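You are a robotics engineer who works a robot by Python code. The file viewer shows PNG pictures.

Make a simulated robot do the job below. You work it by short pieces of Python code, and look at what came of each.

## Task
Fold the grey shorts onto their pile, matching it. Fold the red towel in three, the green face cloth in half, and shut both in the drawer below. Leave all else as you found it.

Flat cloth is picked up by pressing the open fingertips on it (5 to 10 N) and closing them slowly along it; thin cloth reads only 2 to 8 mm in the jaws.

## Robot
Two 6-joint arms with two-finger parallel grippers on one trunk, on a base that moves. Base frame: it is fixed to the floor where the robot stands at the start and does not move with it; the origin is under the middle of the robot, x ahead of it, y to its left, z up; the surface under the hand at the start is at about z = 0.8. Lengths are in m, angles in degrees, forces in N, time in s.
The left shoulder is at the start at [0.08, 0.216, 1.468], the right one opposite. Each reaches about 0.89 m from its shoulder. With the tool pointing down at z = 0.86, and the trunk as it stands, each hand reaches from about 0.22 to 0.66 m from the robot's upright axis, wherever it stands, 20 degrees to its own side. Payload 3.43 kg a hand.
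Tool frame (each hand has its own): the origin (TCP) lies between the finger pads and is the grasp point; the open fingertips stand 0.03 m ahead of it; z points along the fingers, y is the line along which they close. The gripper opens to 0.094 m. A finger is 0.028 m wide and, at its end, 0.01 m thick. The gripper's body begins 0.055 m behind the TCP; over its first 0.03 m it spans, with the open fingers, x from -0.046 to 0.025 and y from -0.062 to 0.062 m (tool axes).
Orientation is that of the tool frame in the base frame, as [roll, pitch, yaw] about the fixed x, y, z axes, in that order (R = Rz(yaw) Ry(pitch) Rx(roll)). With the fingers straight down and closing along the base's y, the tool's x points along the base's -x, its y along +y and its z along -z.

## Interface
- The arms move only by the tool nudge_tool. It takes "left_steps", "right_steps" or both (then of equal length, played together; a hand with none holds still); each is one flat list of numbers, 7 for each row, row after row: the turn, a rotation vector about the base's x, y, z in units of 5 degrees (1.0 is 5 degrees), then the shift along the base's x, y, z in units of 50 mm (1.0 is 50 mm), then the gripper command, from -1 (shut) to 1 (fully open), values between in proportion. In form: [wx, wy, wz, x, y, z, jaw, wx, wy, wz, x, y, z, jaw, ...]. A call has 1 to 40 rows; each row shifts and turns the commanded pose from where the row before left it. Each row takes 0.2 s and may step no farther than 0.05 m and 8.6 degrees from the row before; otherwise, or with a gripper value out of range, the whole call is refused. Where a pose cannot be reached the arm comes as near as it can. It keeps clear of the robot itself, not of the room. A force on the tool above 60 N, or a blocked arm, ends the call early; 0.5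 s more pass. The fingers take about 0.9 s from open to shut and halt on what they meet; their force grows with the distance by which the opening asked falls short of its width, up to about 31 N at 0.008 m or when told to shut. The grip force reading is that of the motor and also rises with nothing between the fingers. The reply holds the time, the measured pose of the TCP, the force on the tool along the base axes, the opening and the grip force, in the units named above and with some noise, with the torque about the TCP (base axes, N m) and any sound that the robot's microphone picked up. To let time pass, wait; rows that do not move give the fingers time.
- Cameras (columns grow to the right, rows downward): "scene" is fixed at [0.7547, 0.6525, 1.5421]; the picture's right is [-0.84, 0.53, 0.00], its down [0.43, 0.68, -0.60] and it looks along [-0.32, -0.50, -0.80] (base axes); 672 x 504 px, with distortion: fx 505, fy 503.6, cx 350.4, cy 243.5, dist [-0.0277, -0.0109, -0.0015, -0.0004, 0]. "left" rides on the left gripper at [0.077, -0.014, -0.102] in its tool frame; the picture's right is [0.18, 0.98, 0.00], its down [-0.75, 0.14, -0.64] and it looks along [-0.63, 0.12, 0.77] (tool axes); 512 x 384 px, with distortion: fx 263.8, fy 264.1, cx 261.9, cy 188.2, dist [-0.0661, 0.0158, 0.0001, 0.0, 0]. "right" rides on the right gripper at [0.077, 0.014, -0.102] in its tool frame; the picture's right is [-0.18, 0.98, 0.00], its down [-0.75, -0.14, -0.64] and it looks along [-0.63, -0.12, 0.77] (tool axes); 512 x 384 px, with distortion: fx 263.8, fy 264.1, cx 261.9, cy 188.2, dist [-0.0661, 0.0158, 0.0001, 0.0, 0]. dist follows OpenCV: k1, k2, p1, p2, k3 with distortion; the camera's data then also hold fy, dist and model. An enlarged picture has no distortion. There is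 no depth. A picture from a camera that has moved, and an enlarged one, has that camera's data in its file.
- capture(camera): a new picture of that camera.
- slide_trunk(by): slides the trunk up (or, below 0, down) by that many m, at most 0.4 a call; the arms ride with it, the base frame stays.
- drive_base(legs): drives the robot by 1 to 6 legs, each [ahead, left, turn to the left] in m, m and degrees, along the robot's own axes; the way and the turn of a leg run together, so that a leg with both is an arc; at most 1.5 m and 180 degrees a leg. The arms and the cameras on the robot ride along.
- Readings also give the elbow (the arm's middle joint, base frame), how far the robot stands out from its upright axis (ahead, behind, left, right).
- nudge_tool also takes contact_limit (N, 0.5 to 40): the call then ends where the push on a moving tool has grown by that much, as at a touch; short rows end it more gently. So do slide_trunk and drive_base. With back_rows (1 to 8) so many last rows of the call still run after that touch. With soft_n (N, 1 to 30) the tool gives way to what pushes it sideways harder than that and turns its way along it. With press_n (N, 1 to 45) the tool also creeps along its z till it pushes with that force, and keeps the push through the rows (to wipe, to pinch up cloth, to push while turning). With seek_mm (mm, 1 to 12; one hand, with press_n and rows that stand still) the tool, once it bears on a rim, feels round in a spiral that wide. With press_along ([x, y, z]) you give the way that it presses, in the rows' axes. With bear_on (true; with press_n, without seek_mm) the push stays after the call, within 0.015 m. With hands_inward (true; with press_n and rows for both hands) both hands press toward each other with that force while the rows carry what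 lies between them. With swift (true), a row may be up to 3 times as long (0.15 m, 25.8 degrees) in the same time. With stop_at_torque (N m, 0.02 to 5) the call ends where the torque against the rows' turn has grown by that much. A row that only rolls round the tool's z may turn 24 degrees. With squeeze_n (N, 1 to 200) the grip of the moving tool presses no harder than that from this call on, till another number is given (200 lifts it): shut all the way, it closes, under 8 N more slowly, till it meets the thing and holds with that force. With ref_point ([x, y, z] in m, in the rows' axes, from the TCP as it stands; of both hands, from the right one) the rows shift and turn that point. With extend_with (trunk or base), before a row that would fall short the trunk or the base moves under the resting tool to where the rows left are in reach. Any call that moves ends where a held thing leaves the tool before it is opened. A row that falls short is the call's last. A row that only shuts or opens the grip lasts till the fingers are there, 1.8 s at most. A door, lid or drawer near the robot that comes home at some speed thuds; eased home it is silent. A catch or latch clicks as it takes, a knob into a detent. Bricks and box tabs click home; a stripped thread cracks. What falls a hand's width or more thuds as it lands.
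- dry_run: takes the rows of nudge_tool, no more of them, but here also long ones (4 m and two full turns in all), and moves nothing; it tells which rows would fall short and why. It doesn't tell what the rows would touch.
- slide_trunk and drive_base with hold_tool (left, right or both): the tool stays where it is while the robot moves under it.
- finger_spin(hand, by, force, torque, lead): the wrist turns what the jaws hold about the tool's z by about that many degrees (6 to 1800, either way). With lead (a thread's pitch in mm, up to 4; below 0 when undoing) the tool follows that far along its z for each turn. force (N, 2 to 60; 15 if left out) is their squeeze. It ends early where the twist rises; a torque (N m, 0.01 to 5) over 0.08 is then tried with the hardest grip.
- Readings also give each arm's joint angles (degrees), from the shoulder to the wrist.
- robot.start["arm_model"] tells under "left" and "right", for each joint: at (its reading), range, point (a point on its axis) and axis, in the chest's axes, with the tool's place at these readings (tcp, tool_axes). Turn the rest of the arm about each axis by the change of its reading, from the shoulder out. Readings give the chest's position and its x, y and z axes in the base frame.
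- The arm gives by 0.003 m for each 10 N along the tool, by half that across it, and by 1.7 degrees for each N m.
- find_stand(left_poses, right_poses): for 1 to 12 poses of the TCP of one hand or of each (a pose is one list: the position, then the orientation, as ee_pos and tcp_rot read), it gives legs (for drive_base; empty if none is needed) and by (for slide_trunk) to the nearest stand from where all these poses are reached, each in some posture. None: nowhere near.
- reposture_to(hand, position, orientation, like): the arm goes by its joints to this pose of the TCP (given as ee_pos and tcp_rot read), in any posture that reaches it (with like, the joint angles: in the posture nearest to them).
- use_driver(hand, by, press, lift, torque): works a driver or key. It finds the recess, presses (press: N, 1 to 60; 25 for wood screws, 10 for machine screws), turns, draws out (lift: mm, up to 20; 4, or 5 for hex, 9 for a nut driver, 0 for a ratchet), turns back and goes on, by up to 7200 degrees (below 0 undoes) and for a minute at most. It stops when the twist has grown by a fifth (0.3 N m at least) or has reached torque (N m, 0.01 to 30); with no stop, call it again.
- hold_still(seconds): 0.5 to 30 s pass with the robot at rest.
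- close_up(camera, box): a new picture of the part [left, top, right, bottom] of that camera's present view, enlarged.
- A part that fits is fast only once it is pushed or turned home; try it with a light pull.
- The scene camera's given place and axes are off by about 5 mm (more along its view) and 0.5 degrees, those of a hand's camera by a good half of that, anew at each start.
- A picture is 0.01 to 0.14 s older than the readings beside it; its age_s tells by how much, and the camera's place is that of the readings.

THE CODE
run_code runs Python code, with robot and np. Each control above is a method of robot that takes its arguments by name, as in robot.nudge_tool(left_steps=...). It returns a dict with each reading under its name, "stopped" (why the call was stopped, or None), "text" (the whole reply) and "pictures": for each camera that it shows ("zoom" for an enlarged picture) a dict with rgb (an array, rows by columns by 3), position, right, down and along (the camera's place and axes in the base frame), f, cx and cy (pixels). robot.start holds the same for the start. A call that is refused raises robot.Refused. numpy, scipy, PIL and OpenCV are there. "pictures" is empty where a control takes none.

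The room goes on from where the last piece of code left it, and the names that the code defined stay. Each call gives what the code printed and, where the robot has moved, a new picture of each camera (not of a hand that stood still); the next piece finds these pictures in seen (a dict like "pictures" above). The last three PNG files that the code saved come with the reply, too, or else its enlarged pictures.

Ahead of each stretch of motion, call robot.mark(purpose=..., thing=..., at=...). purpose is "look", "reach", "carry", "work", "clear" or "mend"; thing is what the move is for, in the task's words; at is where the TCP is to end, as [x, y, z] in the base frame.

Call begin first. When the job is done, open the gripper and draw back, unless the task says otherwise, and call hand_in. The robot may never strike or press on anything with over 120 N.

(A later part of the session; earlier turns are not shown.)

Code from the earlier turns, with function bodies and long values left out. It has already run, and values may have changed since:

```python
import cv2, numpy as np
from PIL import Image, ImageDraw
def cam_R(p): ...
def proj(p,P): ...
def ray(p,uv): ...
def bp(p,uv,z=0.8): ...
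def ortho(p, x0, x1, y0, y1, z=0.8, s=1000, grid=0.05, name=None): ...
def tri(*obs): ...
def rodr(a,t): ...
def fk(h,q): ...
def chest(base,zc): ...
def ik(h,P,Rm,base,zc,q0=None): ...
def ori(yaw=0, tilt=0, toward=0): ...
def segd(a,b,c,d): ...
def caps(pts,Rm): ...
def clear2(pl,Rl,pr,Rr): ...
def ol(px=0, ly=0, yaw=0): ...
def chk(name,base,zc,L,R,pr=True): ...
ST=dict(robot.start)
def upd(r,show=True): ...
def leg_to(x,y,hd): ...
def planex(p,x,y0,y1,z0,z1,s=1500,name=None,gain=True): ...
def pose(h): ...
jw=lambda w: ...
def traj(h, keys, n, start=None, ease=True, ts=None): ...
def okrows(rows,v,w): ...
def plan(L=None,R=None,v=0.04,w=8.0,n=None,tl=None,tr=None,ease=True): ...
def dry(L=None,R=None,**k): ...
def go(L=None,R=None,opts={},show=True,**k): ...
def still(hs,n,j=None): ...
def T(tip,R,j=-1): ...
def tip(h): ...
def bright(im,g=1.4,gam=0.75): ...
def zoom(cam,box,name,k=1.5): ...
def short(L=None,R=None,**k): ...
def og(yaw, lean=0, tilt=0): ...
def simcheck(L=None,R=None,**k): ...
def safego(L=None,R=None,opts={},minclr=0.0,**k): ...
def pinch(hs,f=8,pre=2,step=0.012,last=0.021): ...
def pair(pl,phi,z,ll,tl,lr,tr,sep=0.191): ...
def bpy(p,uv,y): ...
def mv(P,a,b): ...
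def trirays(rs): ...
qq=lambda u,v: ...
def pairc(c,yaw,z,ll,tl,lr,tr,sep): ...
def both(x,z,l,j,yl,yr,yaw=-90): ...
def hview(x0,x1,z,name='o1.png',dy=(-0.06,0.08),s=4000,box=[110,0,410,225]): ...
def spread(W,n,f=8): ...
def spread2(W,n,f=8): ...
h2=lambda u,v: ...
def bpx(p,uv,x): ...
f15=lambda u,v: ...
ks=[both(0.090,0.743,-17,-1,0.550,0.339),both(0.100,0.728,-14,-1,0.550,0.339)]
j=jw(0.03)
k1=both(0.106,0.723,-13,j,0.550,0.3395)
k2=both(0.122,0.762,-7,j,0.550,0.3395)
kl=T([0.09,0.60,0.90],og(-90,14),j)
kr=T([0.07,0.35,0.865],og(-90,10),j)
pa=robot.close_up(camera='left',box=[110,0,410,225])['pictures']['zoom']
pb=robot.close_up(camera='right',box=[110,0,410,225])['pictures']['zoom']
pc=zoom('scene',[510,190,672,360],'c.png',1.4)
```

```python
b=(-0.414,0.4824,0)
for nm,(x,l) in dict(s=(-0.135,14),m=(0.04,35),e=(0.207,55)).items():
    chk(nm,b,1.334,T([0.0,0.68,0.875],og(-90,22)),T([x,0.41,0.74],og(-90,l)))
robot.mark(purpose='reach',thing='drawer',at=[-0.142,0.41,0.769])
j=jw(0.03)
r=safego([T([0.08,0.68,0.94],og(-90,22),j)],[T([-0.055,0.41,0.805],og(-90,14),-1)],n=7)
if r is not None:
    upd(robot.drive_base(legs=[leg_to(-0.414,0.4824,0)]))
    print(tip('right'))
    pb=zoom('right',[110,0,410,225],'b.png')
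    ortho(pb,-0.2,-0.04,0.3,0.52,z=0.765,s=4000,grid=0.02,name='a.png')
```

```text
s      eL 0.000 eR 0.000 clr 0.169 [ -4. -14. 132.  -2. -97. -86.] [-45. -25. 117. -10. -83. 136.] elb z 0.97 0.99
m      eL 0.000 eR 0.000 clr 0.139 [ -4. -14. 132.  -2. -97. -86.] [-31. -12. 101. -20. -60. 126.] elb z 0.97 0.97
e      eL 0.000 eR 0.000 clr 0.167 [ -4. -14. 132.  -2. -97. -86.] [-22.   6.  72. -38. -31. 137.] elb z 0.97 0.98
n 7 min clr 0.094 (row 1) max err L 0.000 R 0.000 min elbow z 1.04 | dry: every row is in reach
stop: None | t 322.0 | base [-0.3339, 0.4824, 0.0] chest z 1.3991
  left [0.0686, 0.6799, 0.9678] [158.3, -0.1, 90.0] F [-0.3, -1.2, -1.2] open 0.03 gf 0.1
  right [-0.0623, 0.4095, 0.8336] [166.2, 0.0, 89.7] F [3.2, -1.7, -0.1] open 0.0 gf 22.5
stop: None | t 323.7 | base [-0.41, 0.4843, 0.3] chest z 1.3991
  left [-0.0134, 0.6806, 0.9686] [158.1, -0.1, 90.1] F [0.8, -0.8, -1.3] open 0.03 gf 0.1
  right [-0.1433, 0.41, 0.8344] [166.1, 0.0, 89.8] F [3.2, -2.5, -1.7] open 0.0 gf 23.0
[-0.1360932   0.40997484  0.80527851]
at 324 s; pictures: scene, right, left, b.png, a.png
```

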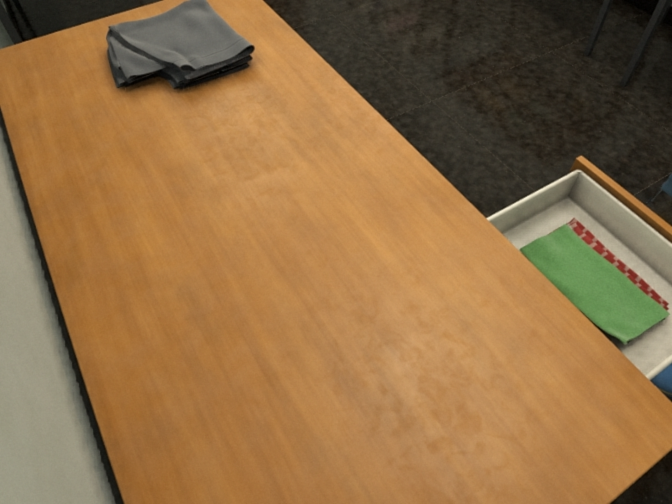

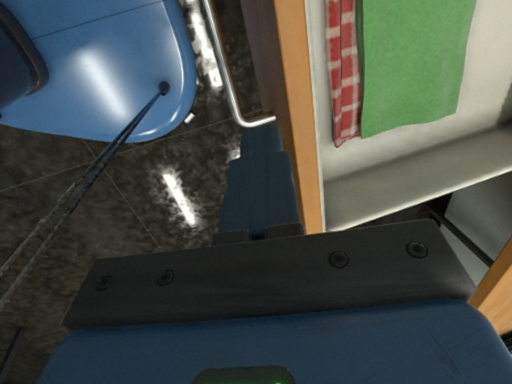

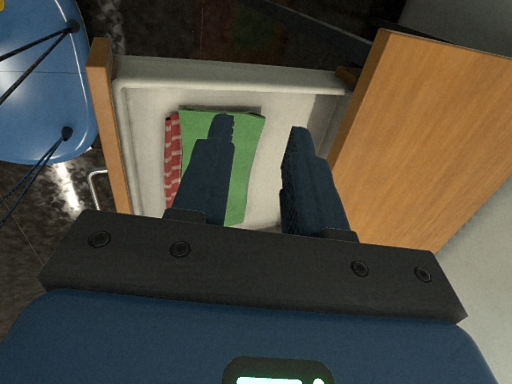

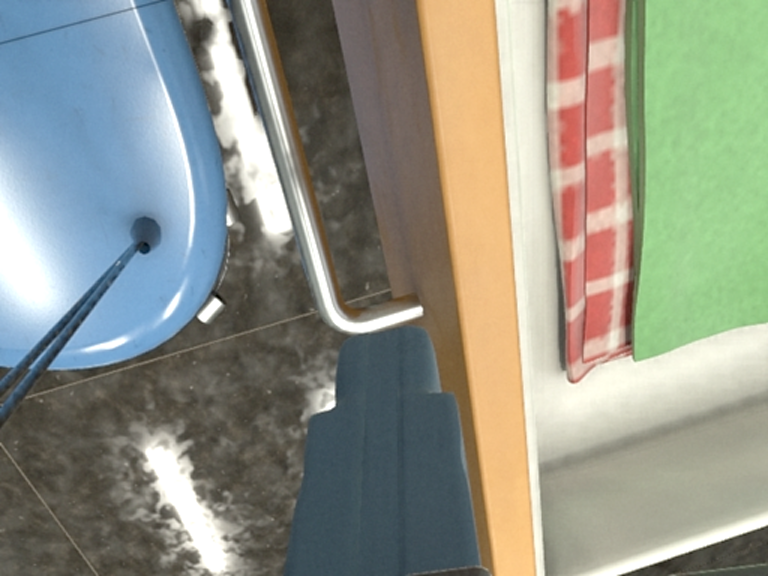

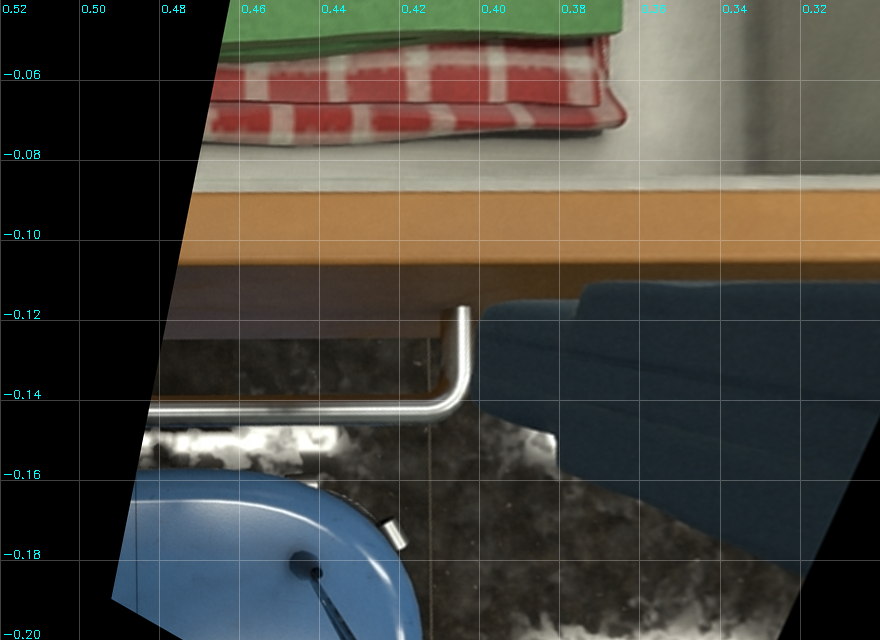

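```python
upd(robot.slide_trunk(by=-0.065))
print(tip('right'))
robot.mark(purpose='work',thing='drawer',at=[0.183,0.42,0.757])
ks=[T([-0.105,0.412,0.740],og(-90,18)),T([0.04,0.417,0.740],og(-90,36)),T([0.192,0.42,0.739],og(-90,54))]
r=safego(None,ks,n=17,tr=[0.15,0.56,1])
print(tip('right'),[ (k,v) for k,v in ST.items() if 'sound' in k or 'heard' in k]); print(r['text'][-400:] if r else None)
pb=zoom('right',[110,0,410,225],'b.png')
```

```text
stop: None | t 325.0 | base [-0.41, 0.4843, 0.3] chest z 1.3342
  left [-0.0116, 0.6803, 0.9031] [158.3, -0.1, 90.1] F [0.1, -0.7, 0.7] open 0.03 gf 0.0
  right [-0.1415, 0.4097, 0.7692] [166.2, 0.0, 89.8] F [1.6, -1.7, -1.0] open 0.0 gf 22.6
[-0.13434404  0.40967502  0.74006597]
n 17 min clr 0.130 (row 11) max err L 0.000 R 0.000 min elbow z 0.97 | dry: every row is in reach
stop: None | t 328.9 | base [-0.41, 0.4842, 0.2] chest z 1.3342
  left [-0.0128, 0.679, 0.9038] [158.2, -0.2, 90.1] F [1.1, -1.1, 0.9] open 0.03 gf 0.0
  right [0.159, 0.4129, 0.753] [127.1, 0.7, 89.1] F [-15.1, -18.9, -2.5] open 0.0 gf 22.4
[0.18292109 0.41230311 0.73490511] []
3, 0.0, 75.4, -37.7, -35.0, 137.9]
right_elbow: [-0.28, 0.292, 0.975]
right joints allow a turn about the tool's z of: [30.0, -310.0]
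trunk travel left (down, up): [-0.666, 0.174]
robot x, y, heading: [-0.41, 0.4842, 0.2]
stands out: [0.6, 0.36, 0.36, 0.35]
chest position: [-0.4148, 0.4808, 1.3342]
chest axes: [[1.0, 0.0024, 0.0016], [-0.0024, 1.0, 0.0018], [-0.0016, -0.0018, 1.0]]
stops so far: 1
at 329 s; pictures: scene, right, left, b.png
```

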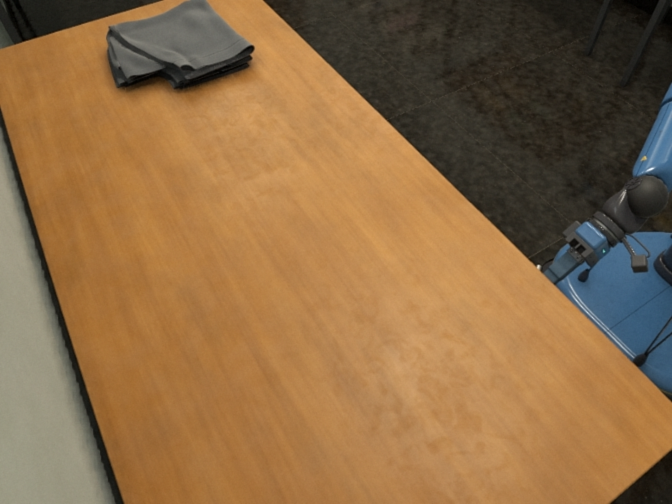

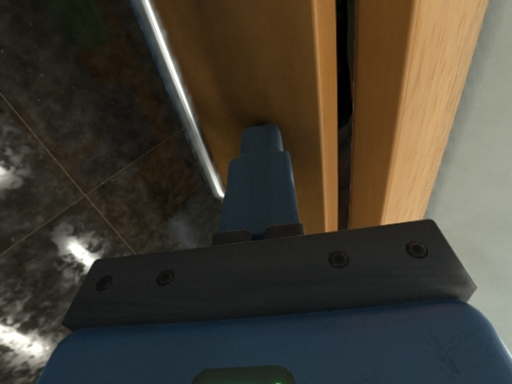

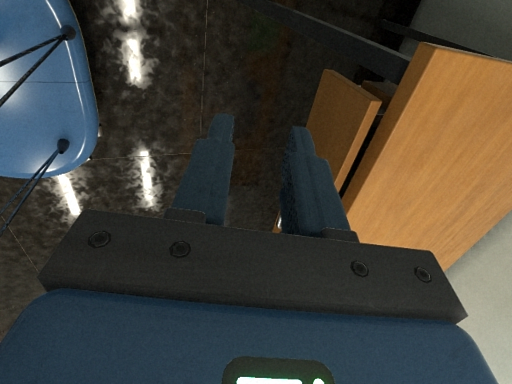

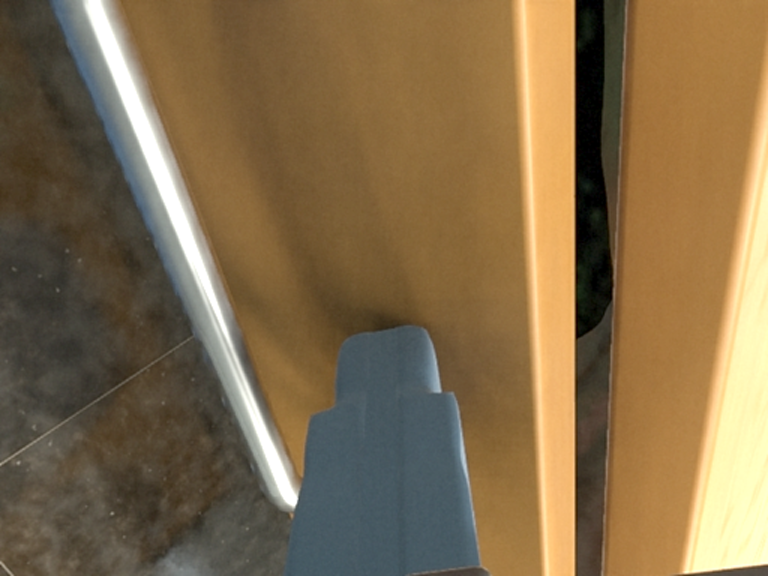

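```python
rows=[]
for i in range(9):
    rows+=[0,0,0,0.004/0.05,(-0.0035/0.05 if i<2 else 0),0,-1]
r=upd(robot.nudge_tool(right_steps=rows,contact_limit=15))
print(tip('right')); print(r['text'][:700])
pb=zoom('right',[110,0,410,225],'b.png');pa=zoom('left',[260,20,460,220],'a.png')
```

```text
stop: stopped in row 8 (right hand): the force on the tool changed by as much as was asked; the commanded pose now lies on the row's line, as far along as the tool got | t 330.9 | base [-0.4127, 0.4804, 0.0] chest z 1.3342
  left [-0.0114, 0.6807, 0.9029] [158.2, -0.1, 90.1] F [0.5, -0.7, 1.4] open 0.03 gf 0.1
  right [0.1814, 0.4123, 0.7518] [127.4, 0.6, 90.0] F [1.1, -4.3, -3.8] open 0.0 gf 22.5
[0.20523244 0.41210919 0.73357972]
time_s: 330.9
left_ee_pos: [-0.0114, 0.6807, 0.9029]
left_tcp_rot: [158.2, -0.1, 90.1]
left_force: [0.5, -0.7, 1.4]
left_moment: [0.3, -0.01, 0.14]
left_opening: 0.03
left_finger_force: 0.1
left_joint angles: [-4.5, -13.7, 0.0, 132.3, -1.8, -97.0, -86.1]
left_elbow: [-0.382, 0.703, 0.974]
right_ee_pos: [0.1814, 0.4123, 0.7518]
right_tcp_rot: [127.4, 0.6, 90.0]
right_force: [1.1, -4.3, -3.8]
right_moment: [0.4, 0.1, 0.49]
right_opening: 0.0
right_finger_force: 22.5
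right_joint angles: [-22.4, 6.3, 0.0, 71.7, -35.1, -32.7, 134.3]
right_elbow: [-0.261, 0.297, 0.978]
right joints allow a turn about the tool's z of: [30.0, -300.0]
trunk travel left (down, up): [-0.666, 0.174]
robot x, y, heading:
at 331 s; pictures: scene, right, b.png, a.png
```

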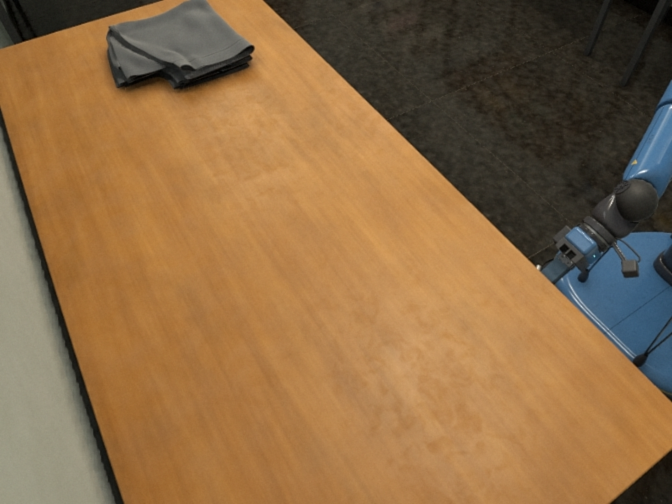

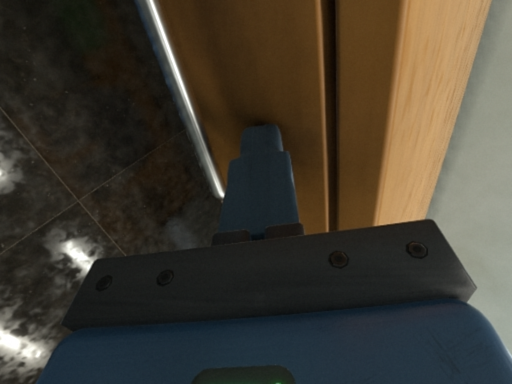

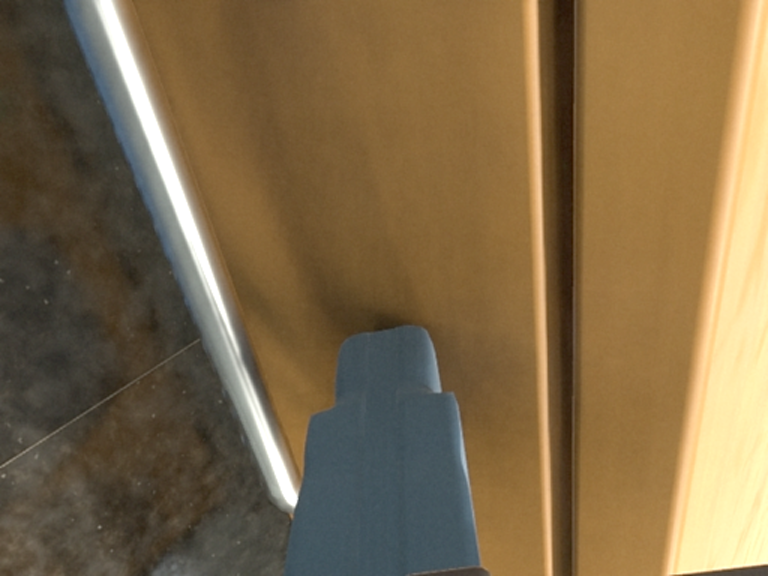

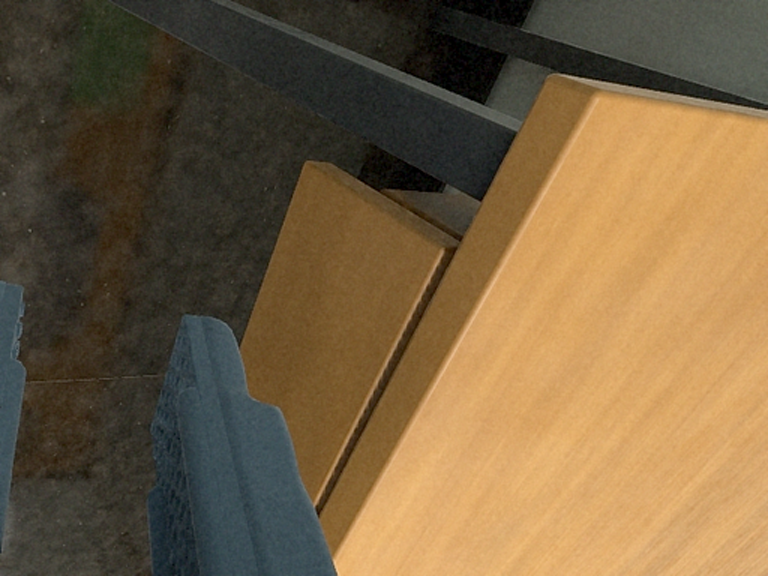

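```python
print('face top edge (right cam)',bp(pb,(530/1.5,100/1.5),0.765).round(4),bp(pb,(543/1.5,450/1.5),0.765).round(4))
print('slab lower edge (right cam)',bp(pb,(577/1.5,100/1.5),0.77).round(4),'upper',bp(pb,(735/1.5,100/1.5),0.798).round(4))
print('bar (right cam)',bp(pb,(125/1.5,100/1.5),0.712).round(4),bp(pb,(245/1.5,400/1.5),0.712).round(4))
print('face top edge (left cam)',bp(pa,(443/1.5,250/1.5),0.765).round(4),bp(pa,(330/1.5,480/1.5),0.765).round(4),'slab lower',bp(pa,(549/1.5,76/1.5),0.77).round(4))
# bar seen earlier with the drawer open, for the same camera
pl_=robot.capture(camera='left')['pictures']['left']
z=zoom('left',[345,65,405,110],'a.png',1.6)
zoom('scene',[510,235,590,295],'b.png',1.2)
print([k for k in r if k not in ('pictures',)][-12:]); print(r['text'][700:])
```

```text
face top edge (right cam) [0.2207 0.4642 0.765 ] [0.2213 0.3884 0.765 ]
slab lower edge (right cam) [0.228  0.4622 0.77  ] upper [0.2174 0.4637 0.798 ]
bar (right cam) [0.1796 0.4764 0.712 ] [0.1805 0.4153 0.712 ]
face top edge (left cam) [0.2142 0.6642 0.765 ] [0.2162 0.5294 0.765 ] slab lower [0.2176 0.7353 0.77  ]
['right_finger_force', 'right_joint angles', 'right_elbow', "right joints allow a turn about the tool's z of", 'trunk travel left (down, up)', 'robot x, y, heading', 'stands out', 'chest position', 'chest axes', 'heard', 'stops so far', 'stopped in row 8 (right hand)']
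 [-0.4127, 0.4804, 0.0]
stands out: [0.62, 0.36, 0.36, 0.35]
chest position: [-0.4129, 0.483, 1.3342]
chest axes: [[1.0, 0.0028, 0.0005], [-0.0028, 1.0, 0.0], [-0.0005, 0.0, 1.0]]
heard: thud
stops so far: 1
stopped in row 8 (right hand): the force on the tool changed by as much as was asked; the commanded pose now lies on the row's line, as far along as the tool got
at 331 s; pictures: a.png, b.png
```

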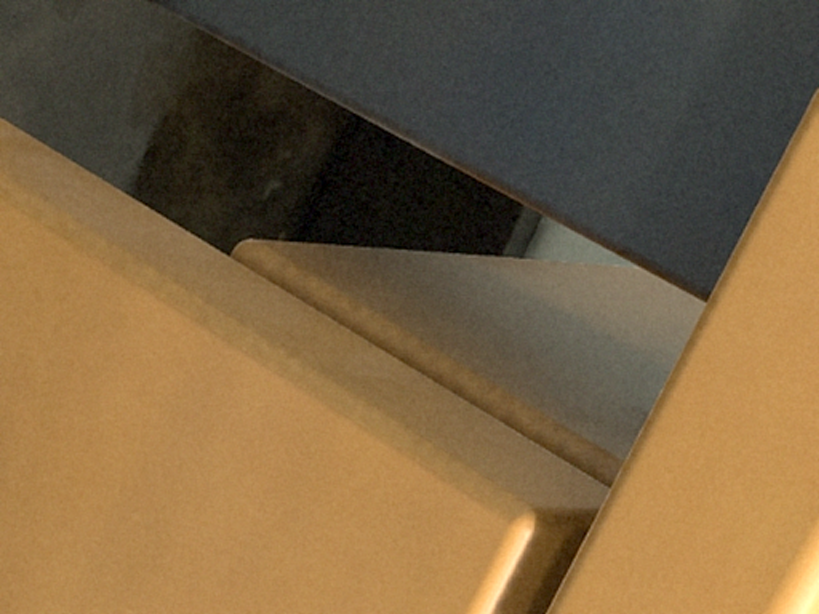

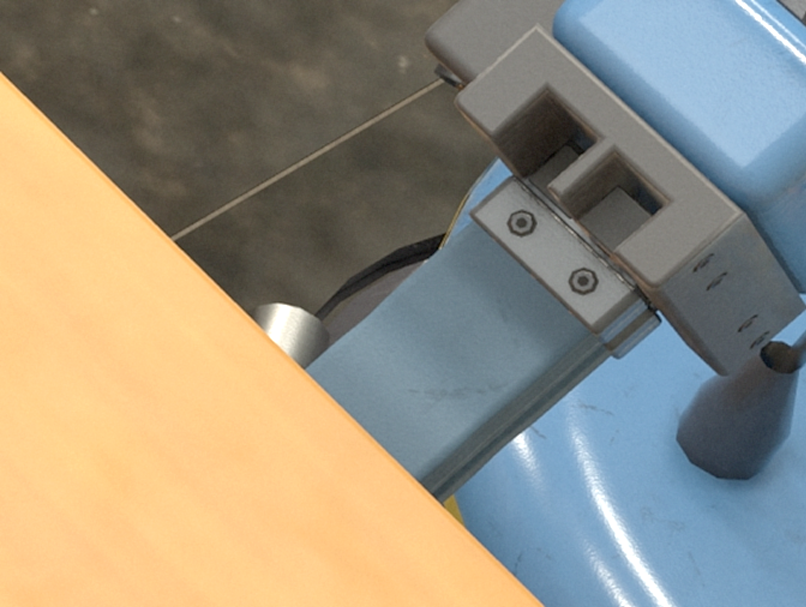

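```python
robot.mark(purpose='clear',thing='drawer',at=[0.01,0.36,0.87])
R=[T([0.15,0.408,0.762],og(-90,48),-0.6),T([0.02,0.36,0.85],og(-90,26),1)]
p,Rm=pose('left')
r=safego([(p,Rm,1.0)],R,n=9,tl=[1.0])
pb=zoom('right',[200,0,512,234],'b.png')
pa=zoom('left',[260,20,460,220],'a.png')
pc=zoom('scene',[85,0,275,110],'c.png',1.4)
print('face (left cam)',bp(pa,(443/1.5,250/1.5),0.765).round(4), r.get('heard'))
```

```text
n 9 min clr 0.141 (row 6) max err L 0.000 R 0.000 min elbow z 0.97 | dry: every row is in reach
stop: None | t 333.3 | base [-0.412, 0.4831, 0.1] chest z 1.3342
  left [-0.0114, 0.681, 0.9025] [158.3, -0.1, 90.1] F [1.6, -1.5, 1.2] open 0.0941 gf 0.0
  right [0.008, 0.3596, 0.8772] [153.9, -0.1, 89.9] F [3.5, -2.3, -1.4] open 0.0938 gf 0.0
face (left cam) [0.2131 0.6645 0.765 ] None
at 333 s; pictures: scene, right, left, b.png, a.png, c.png
```

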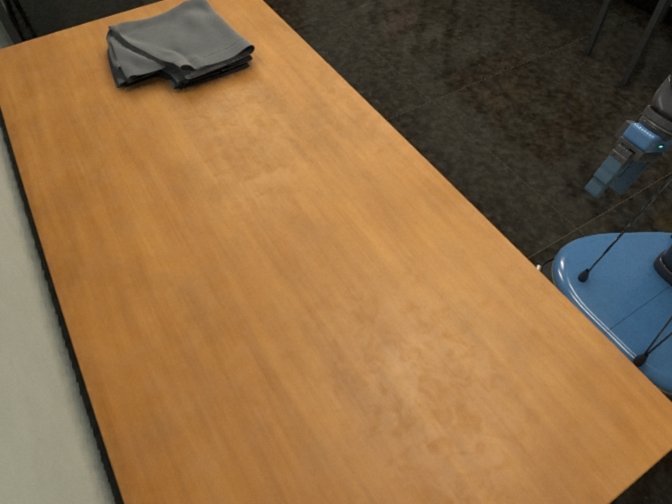

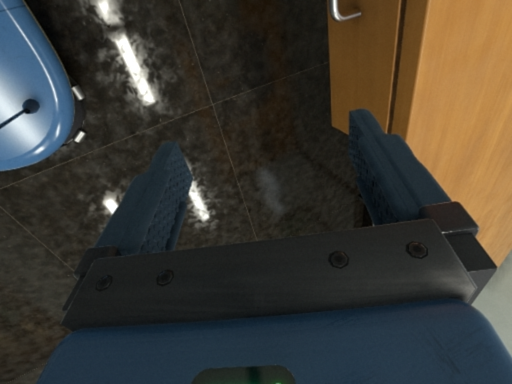

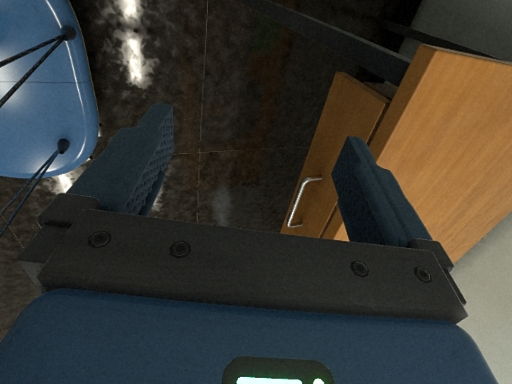

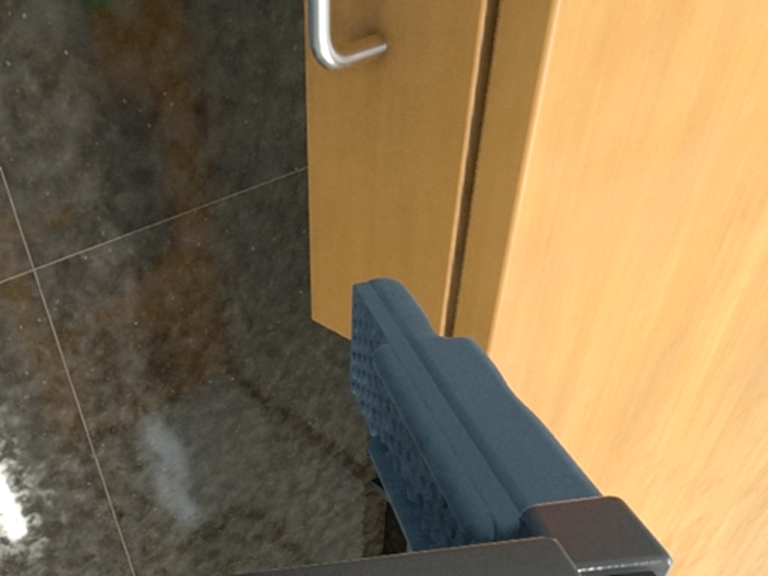

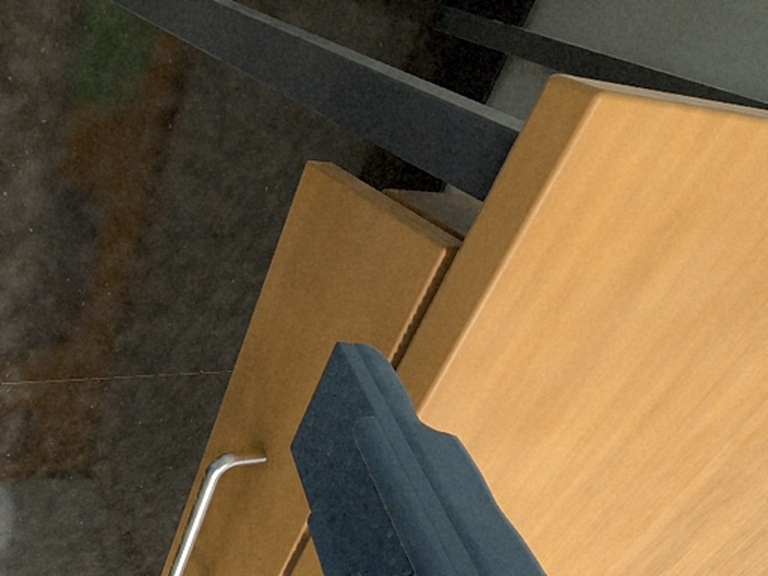

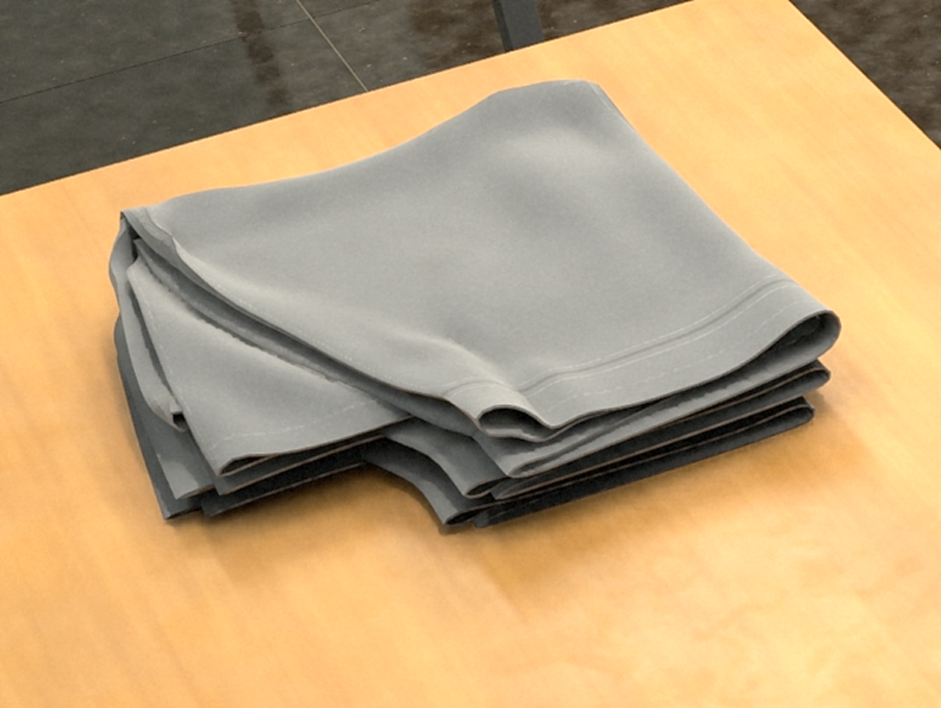

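Request:
hand_in()

```text
Handed in.
```

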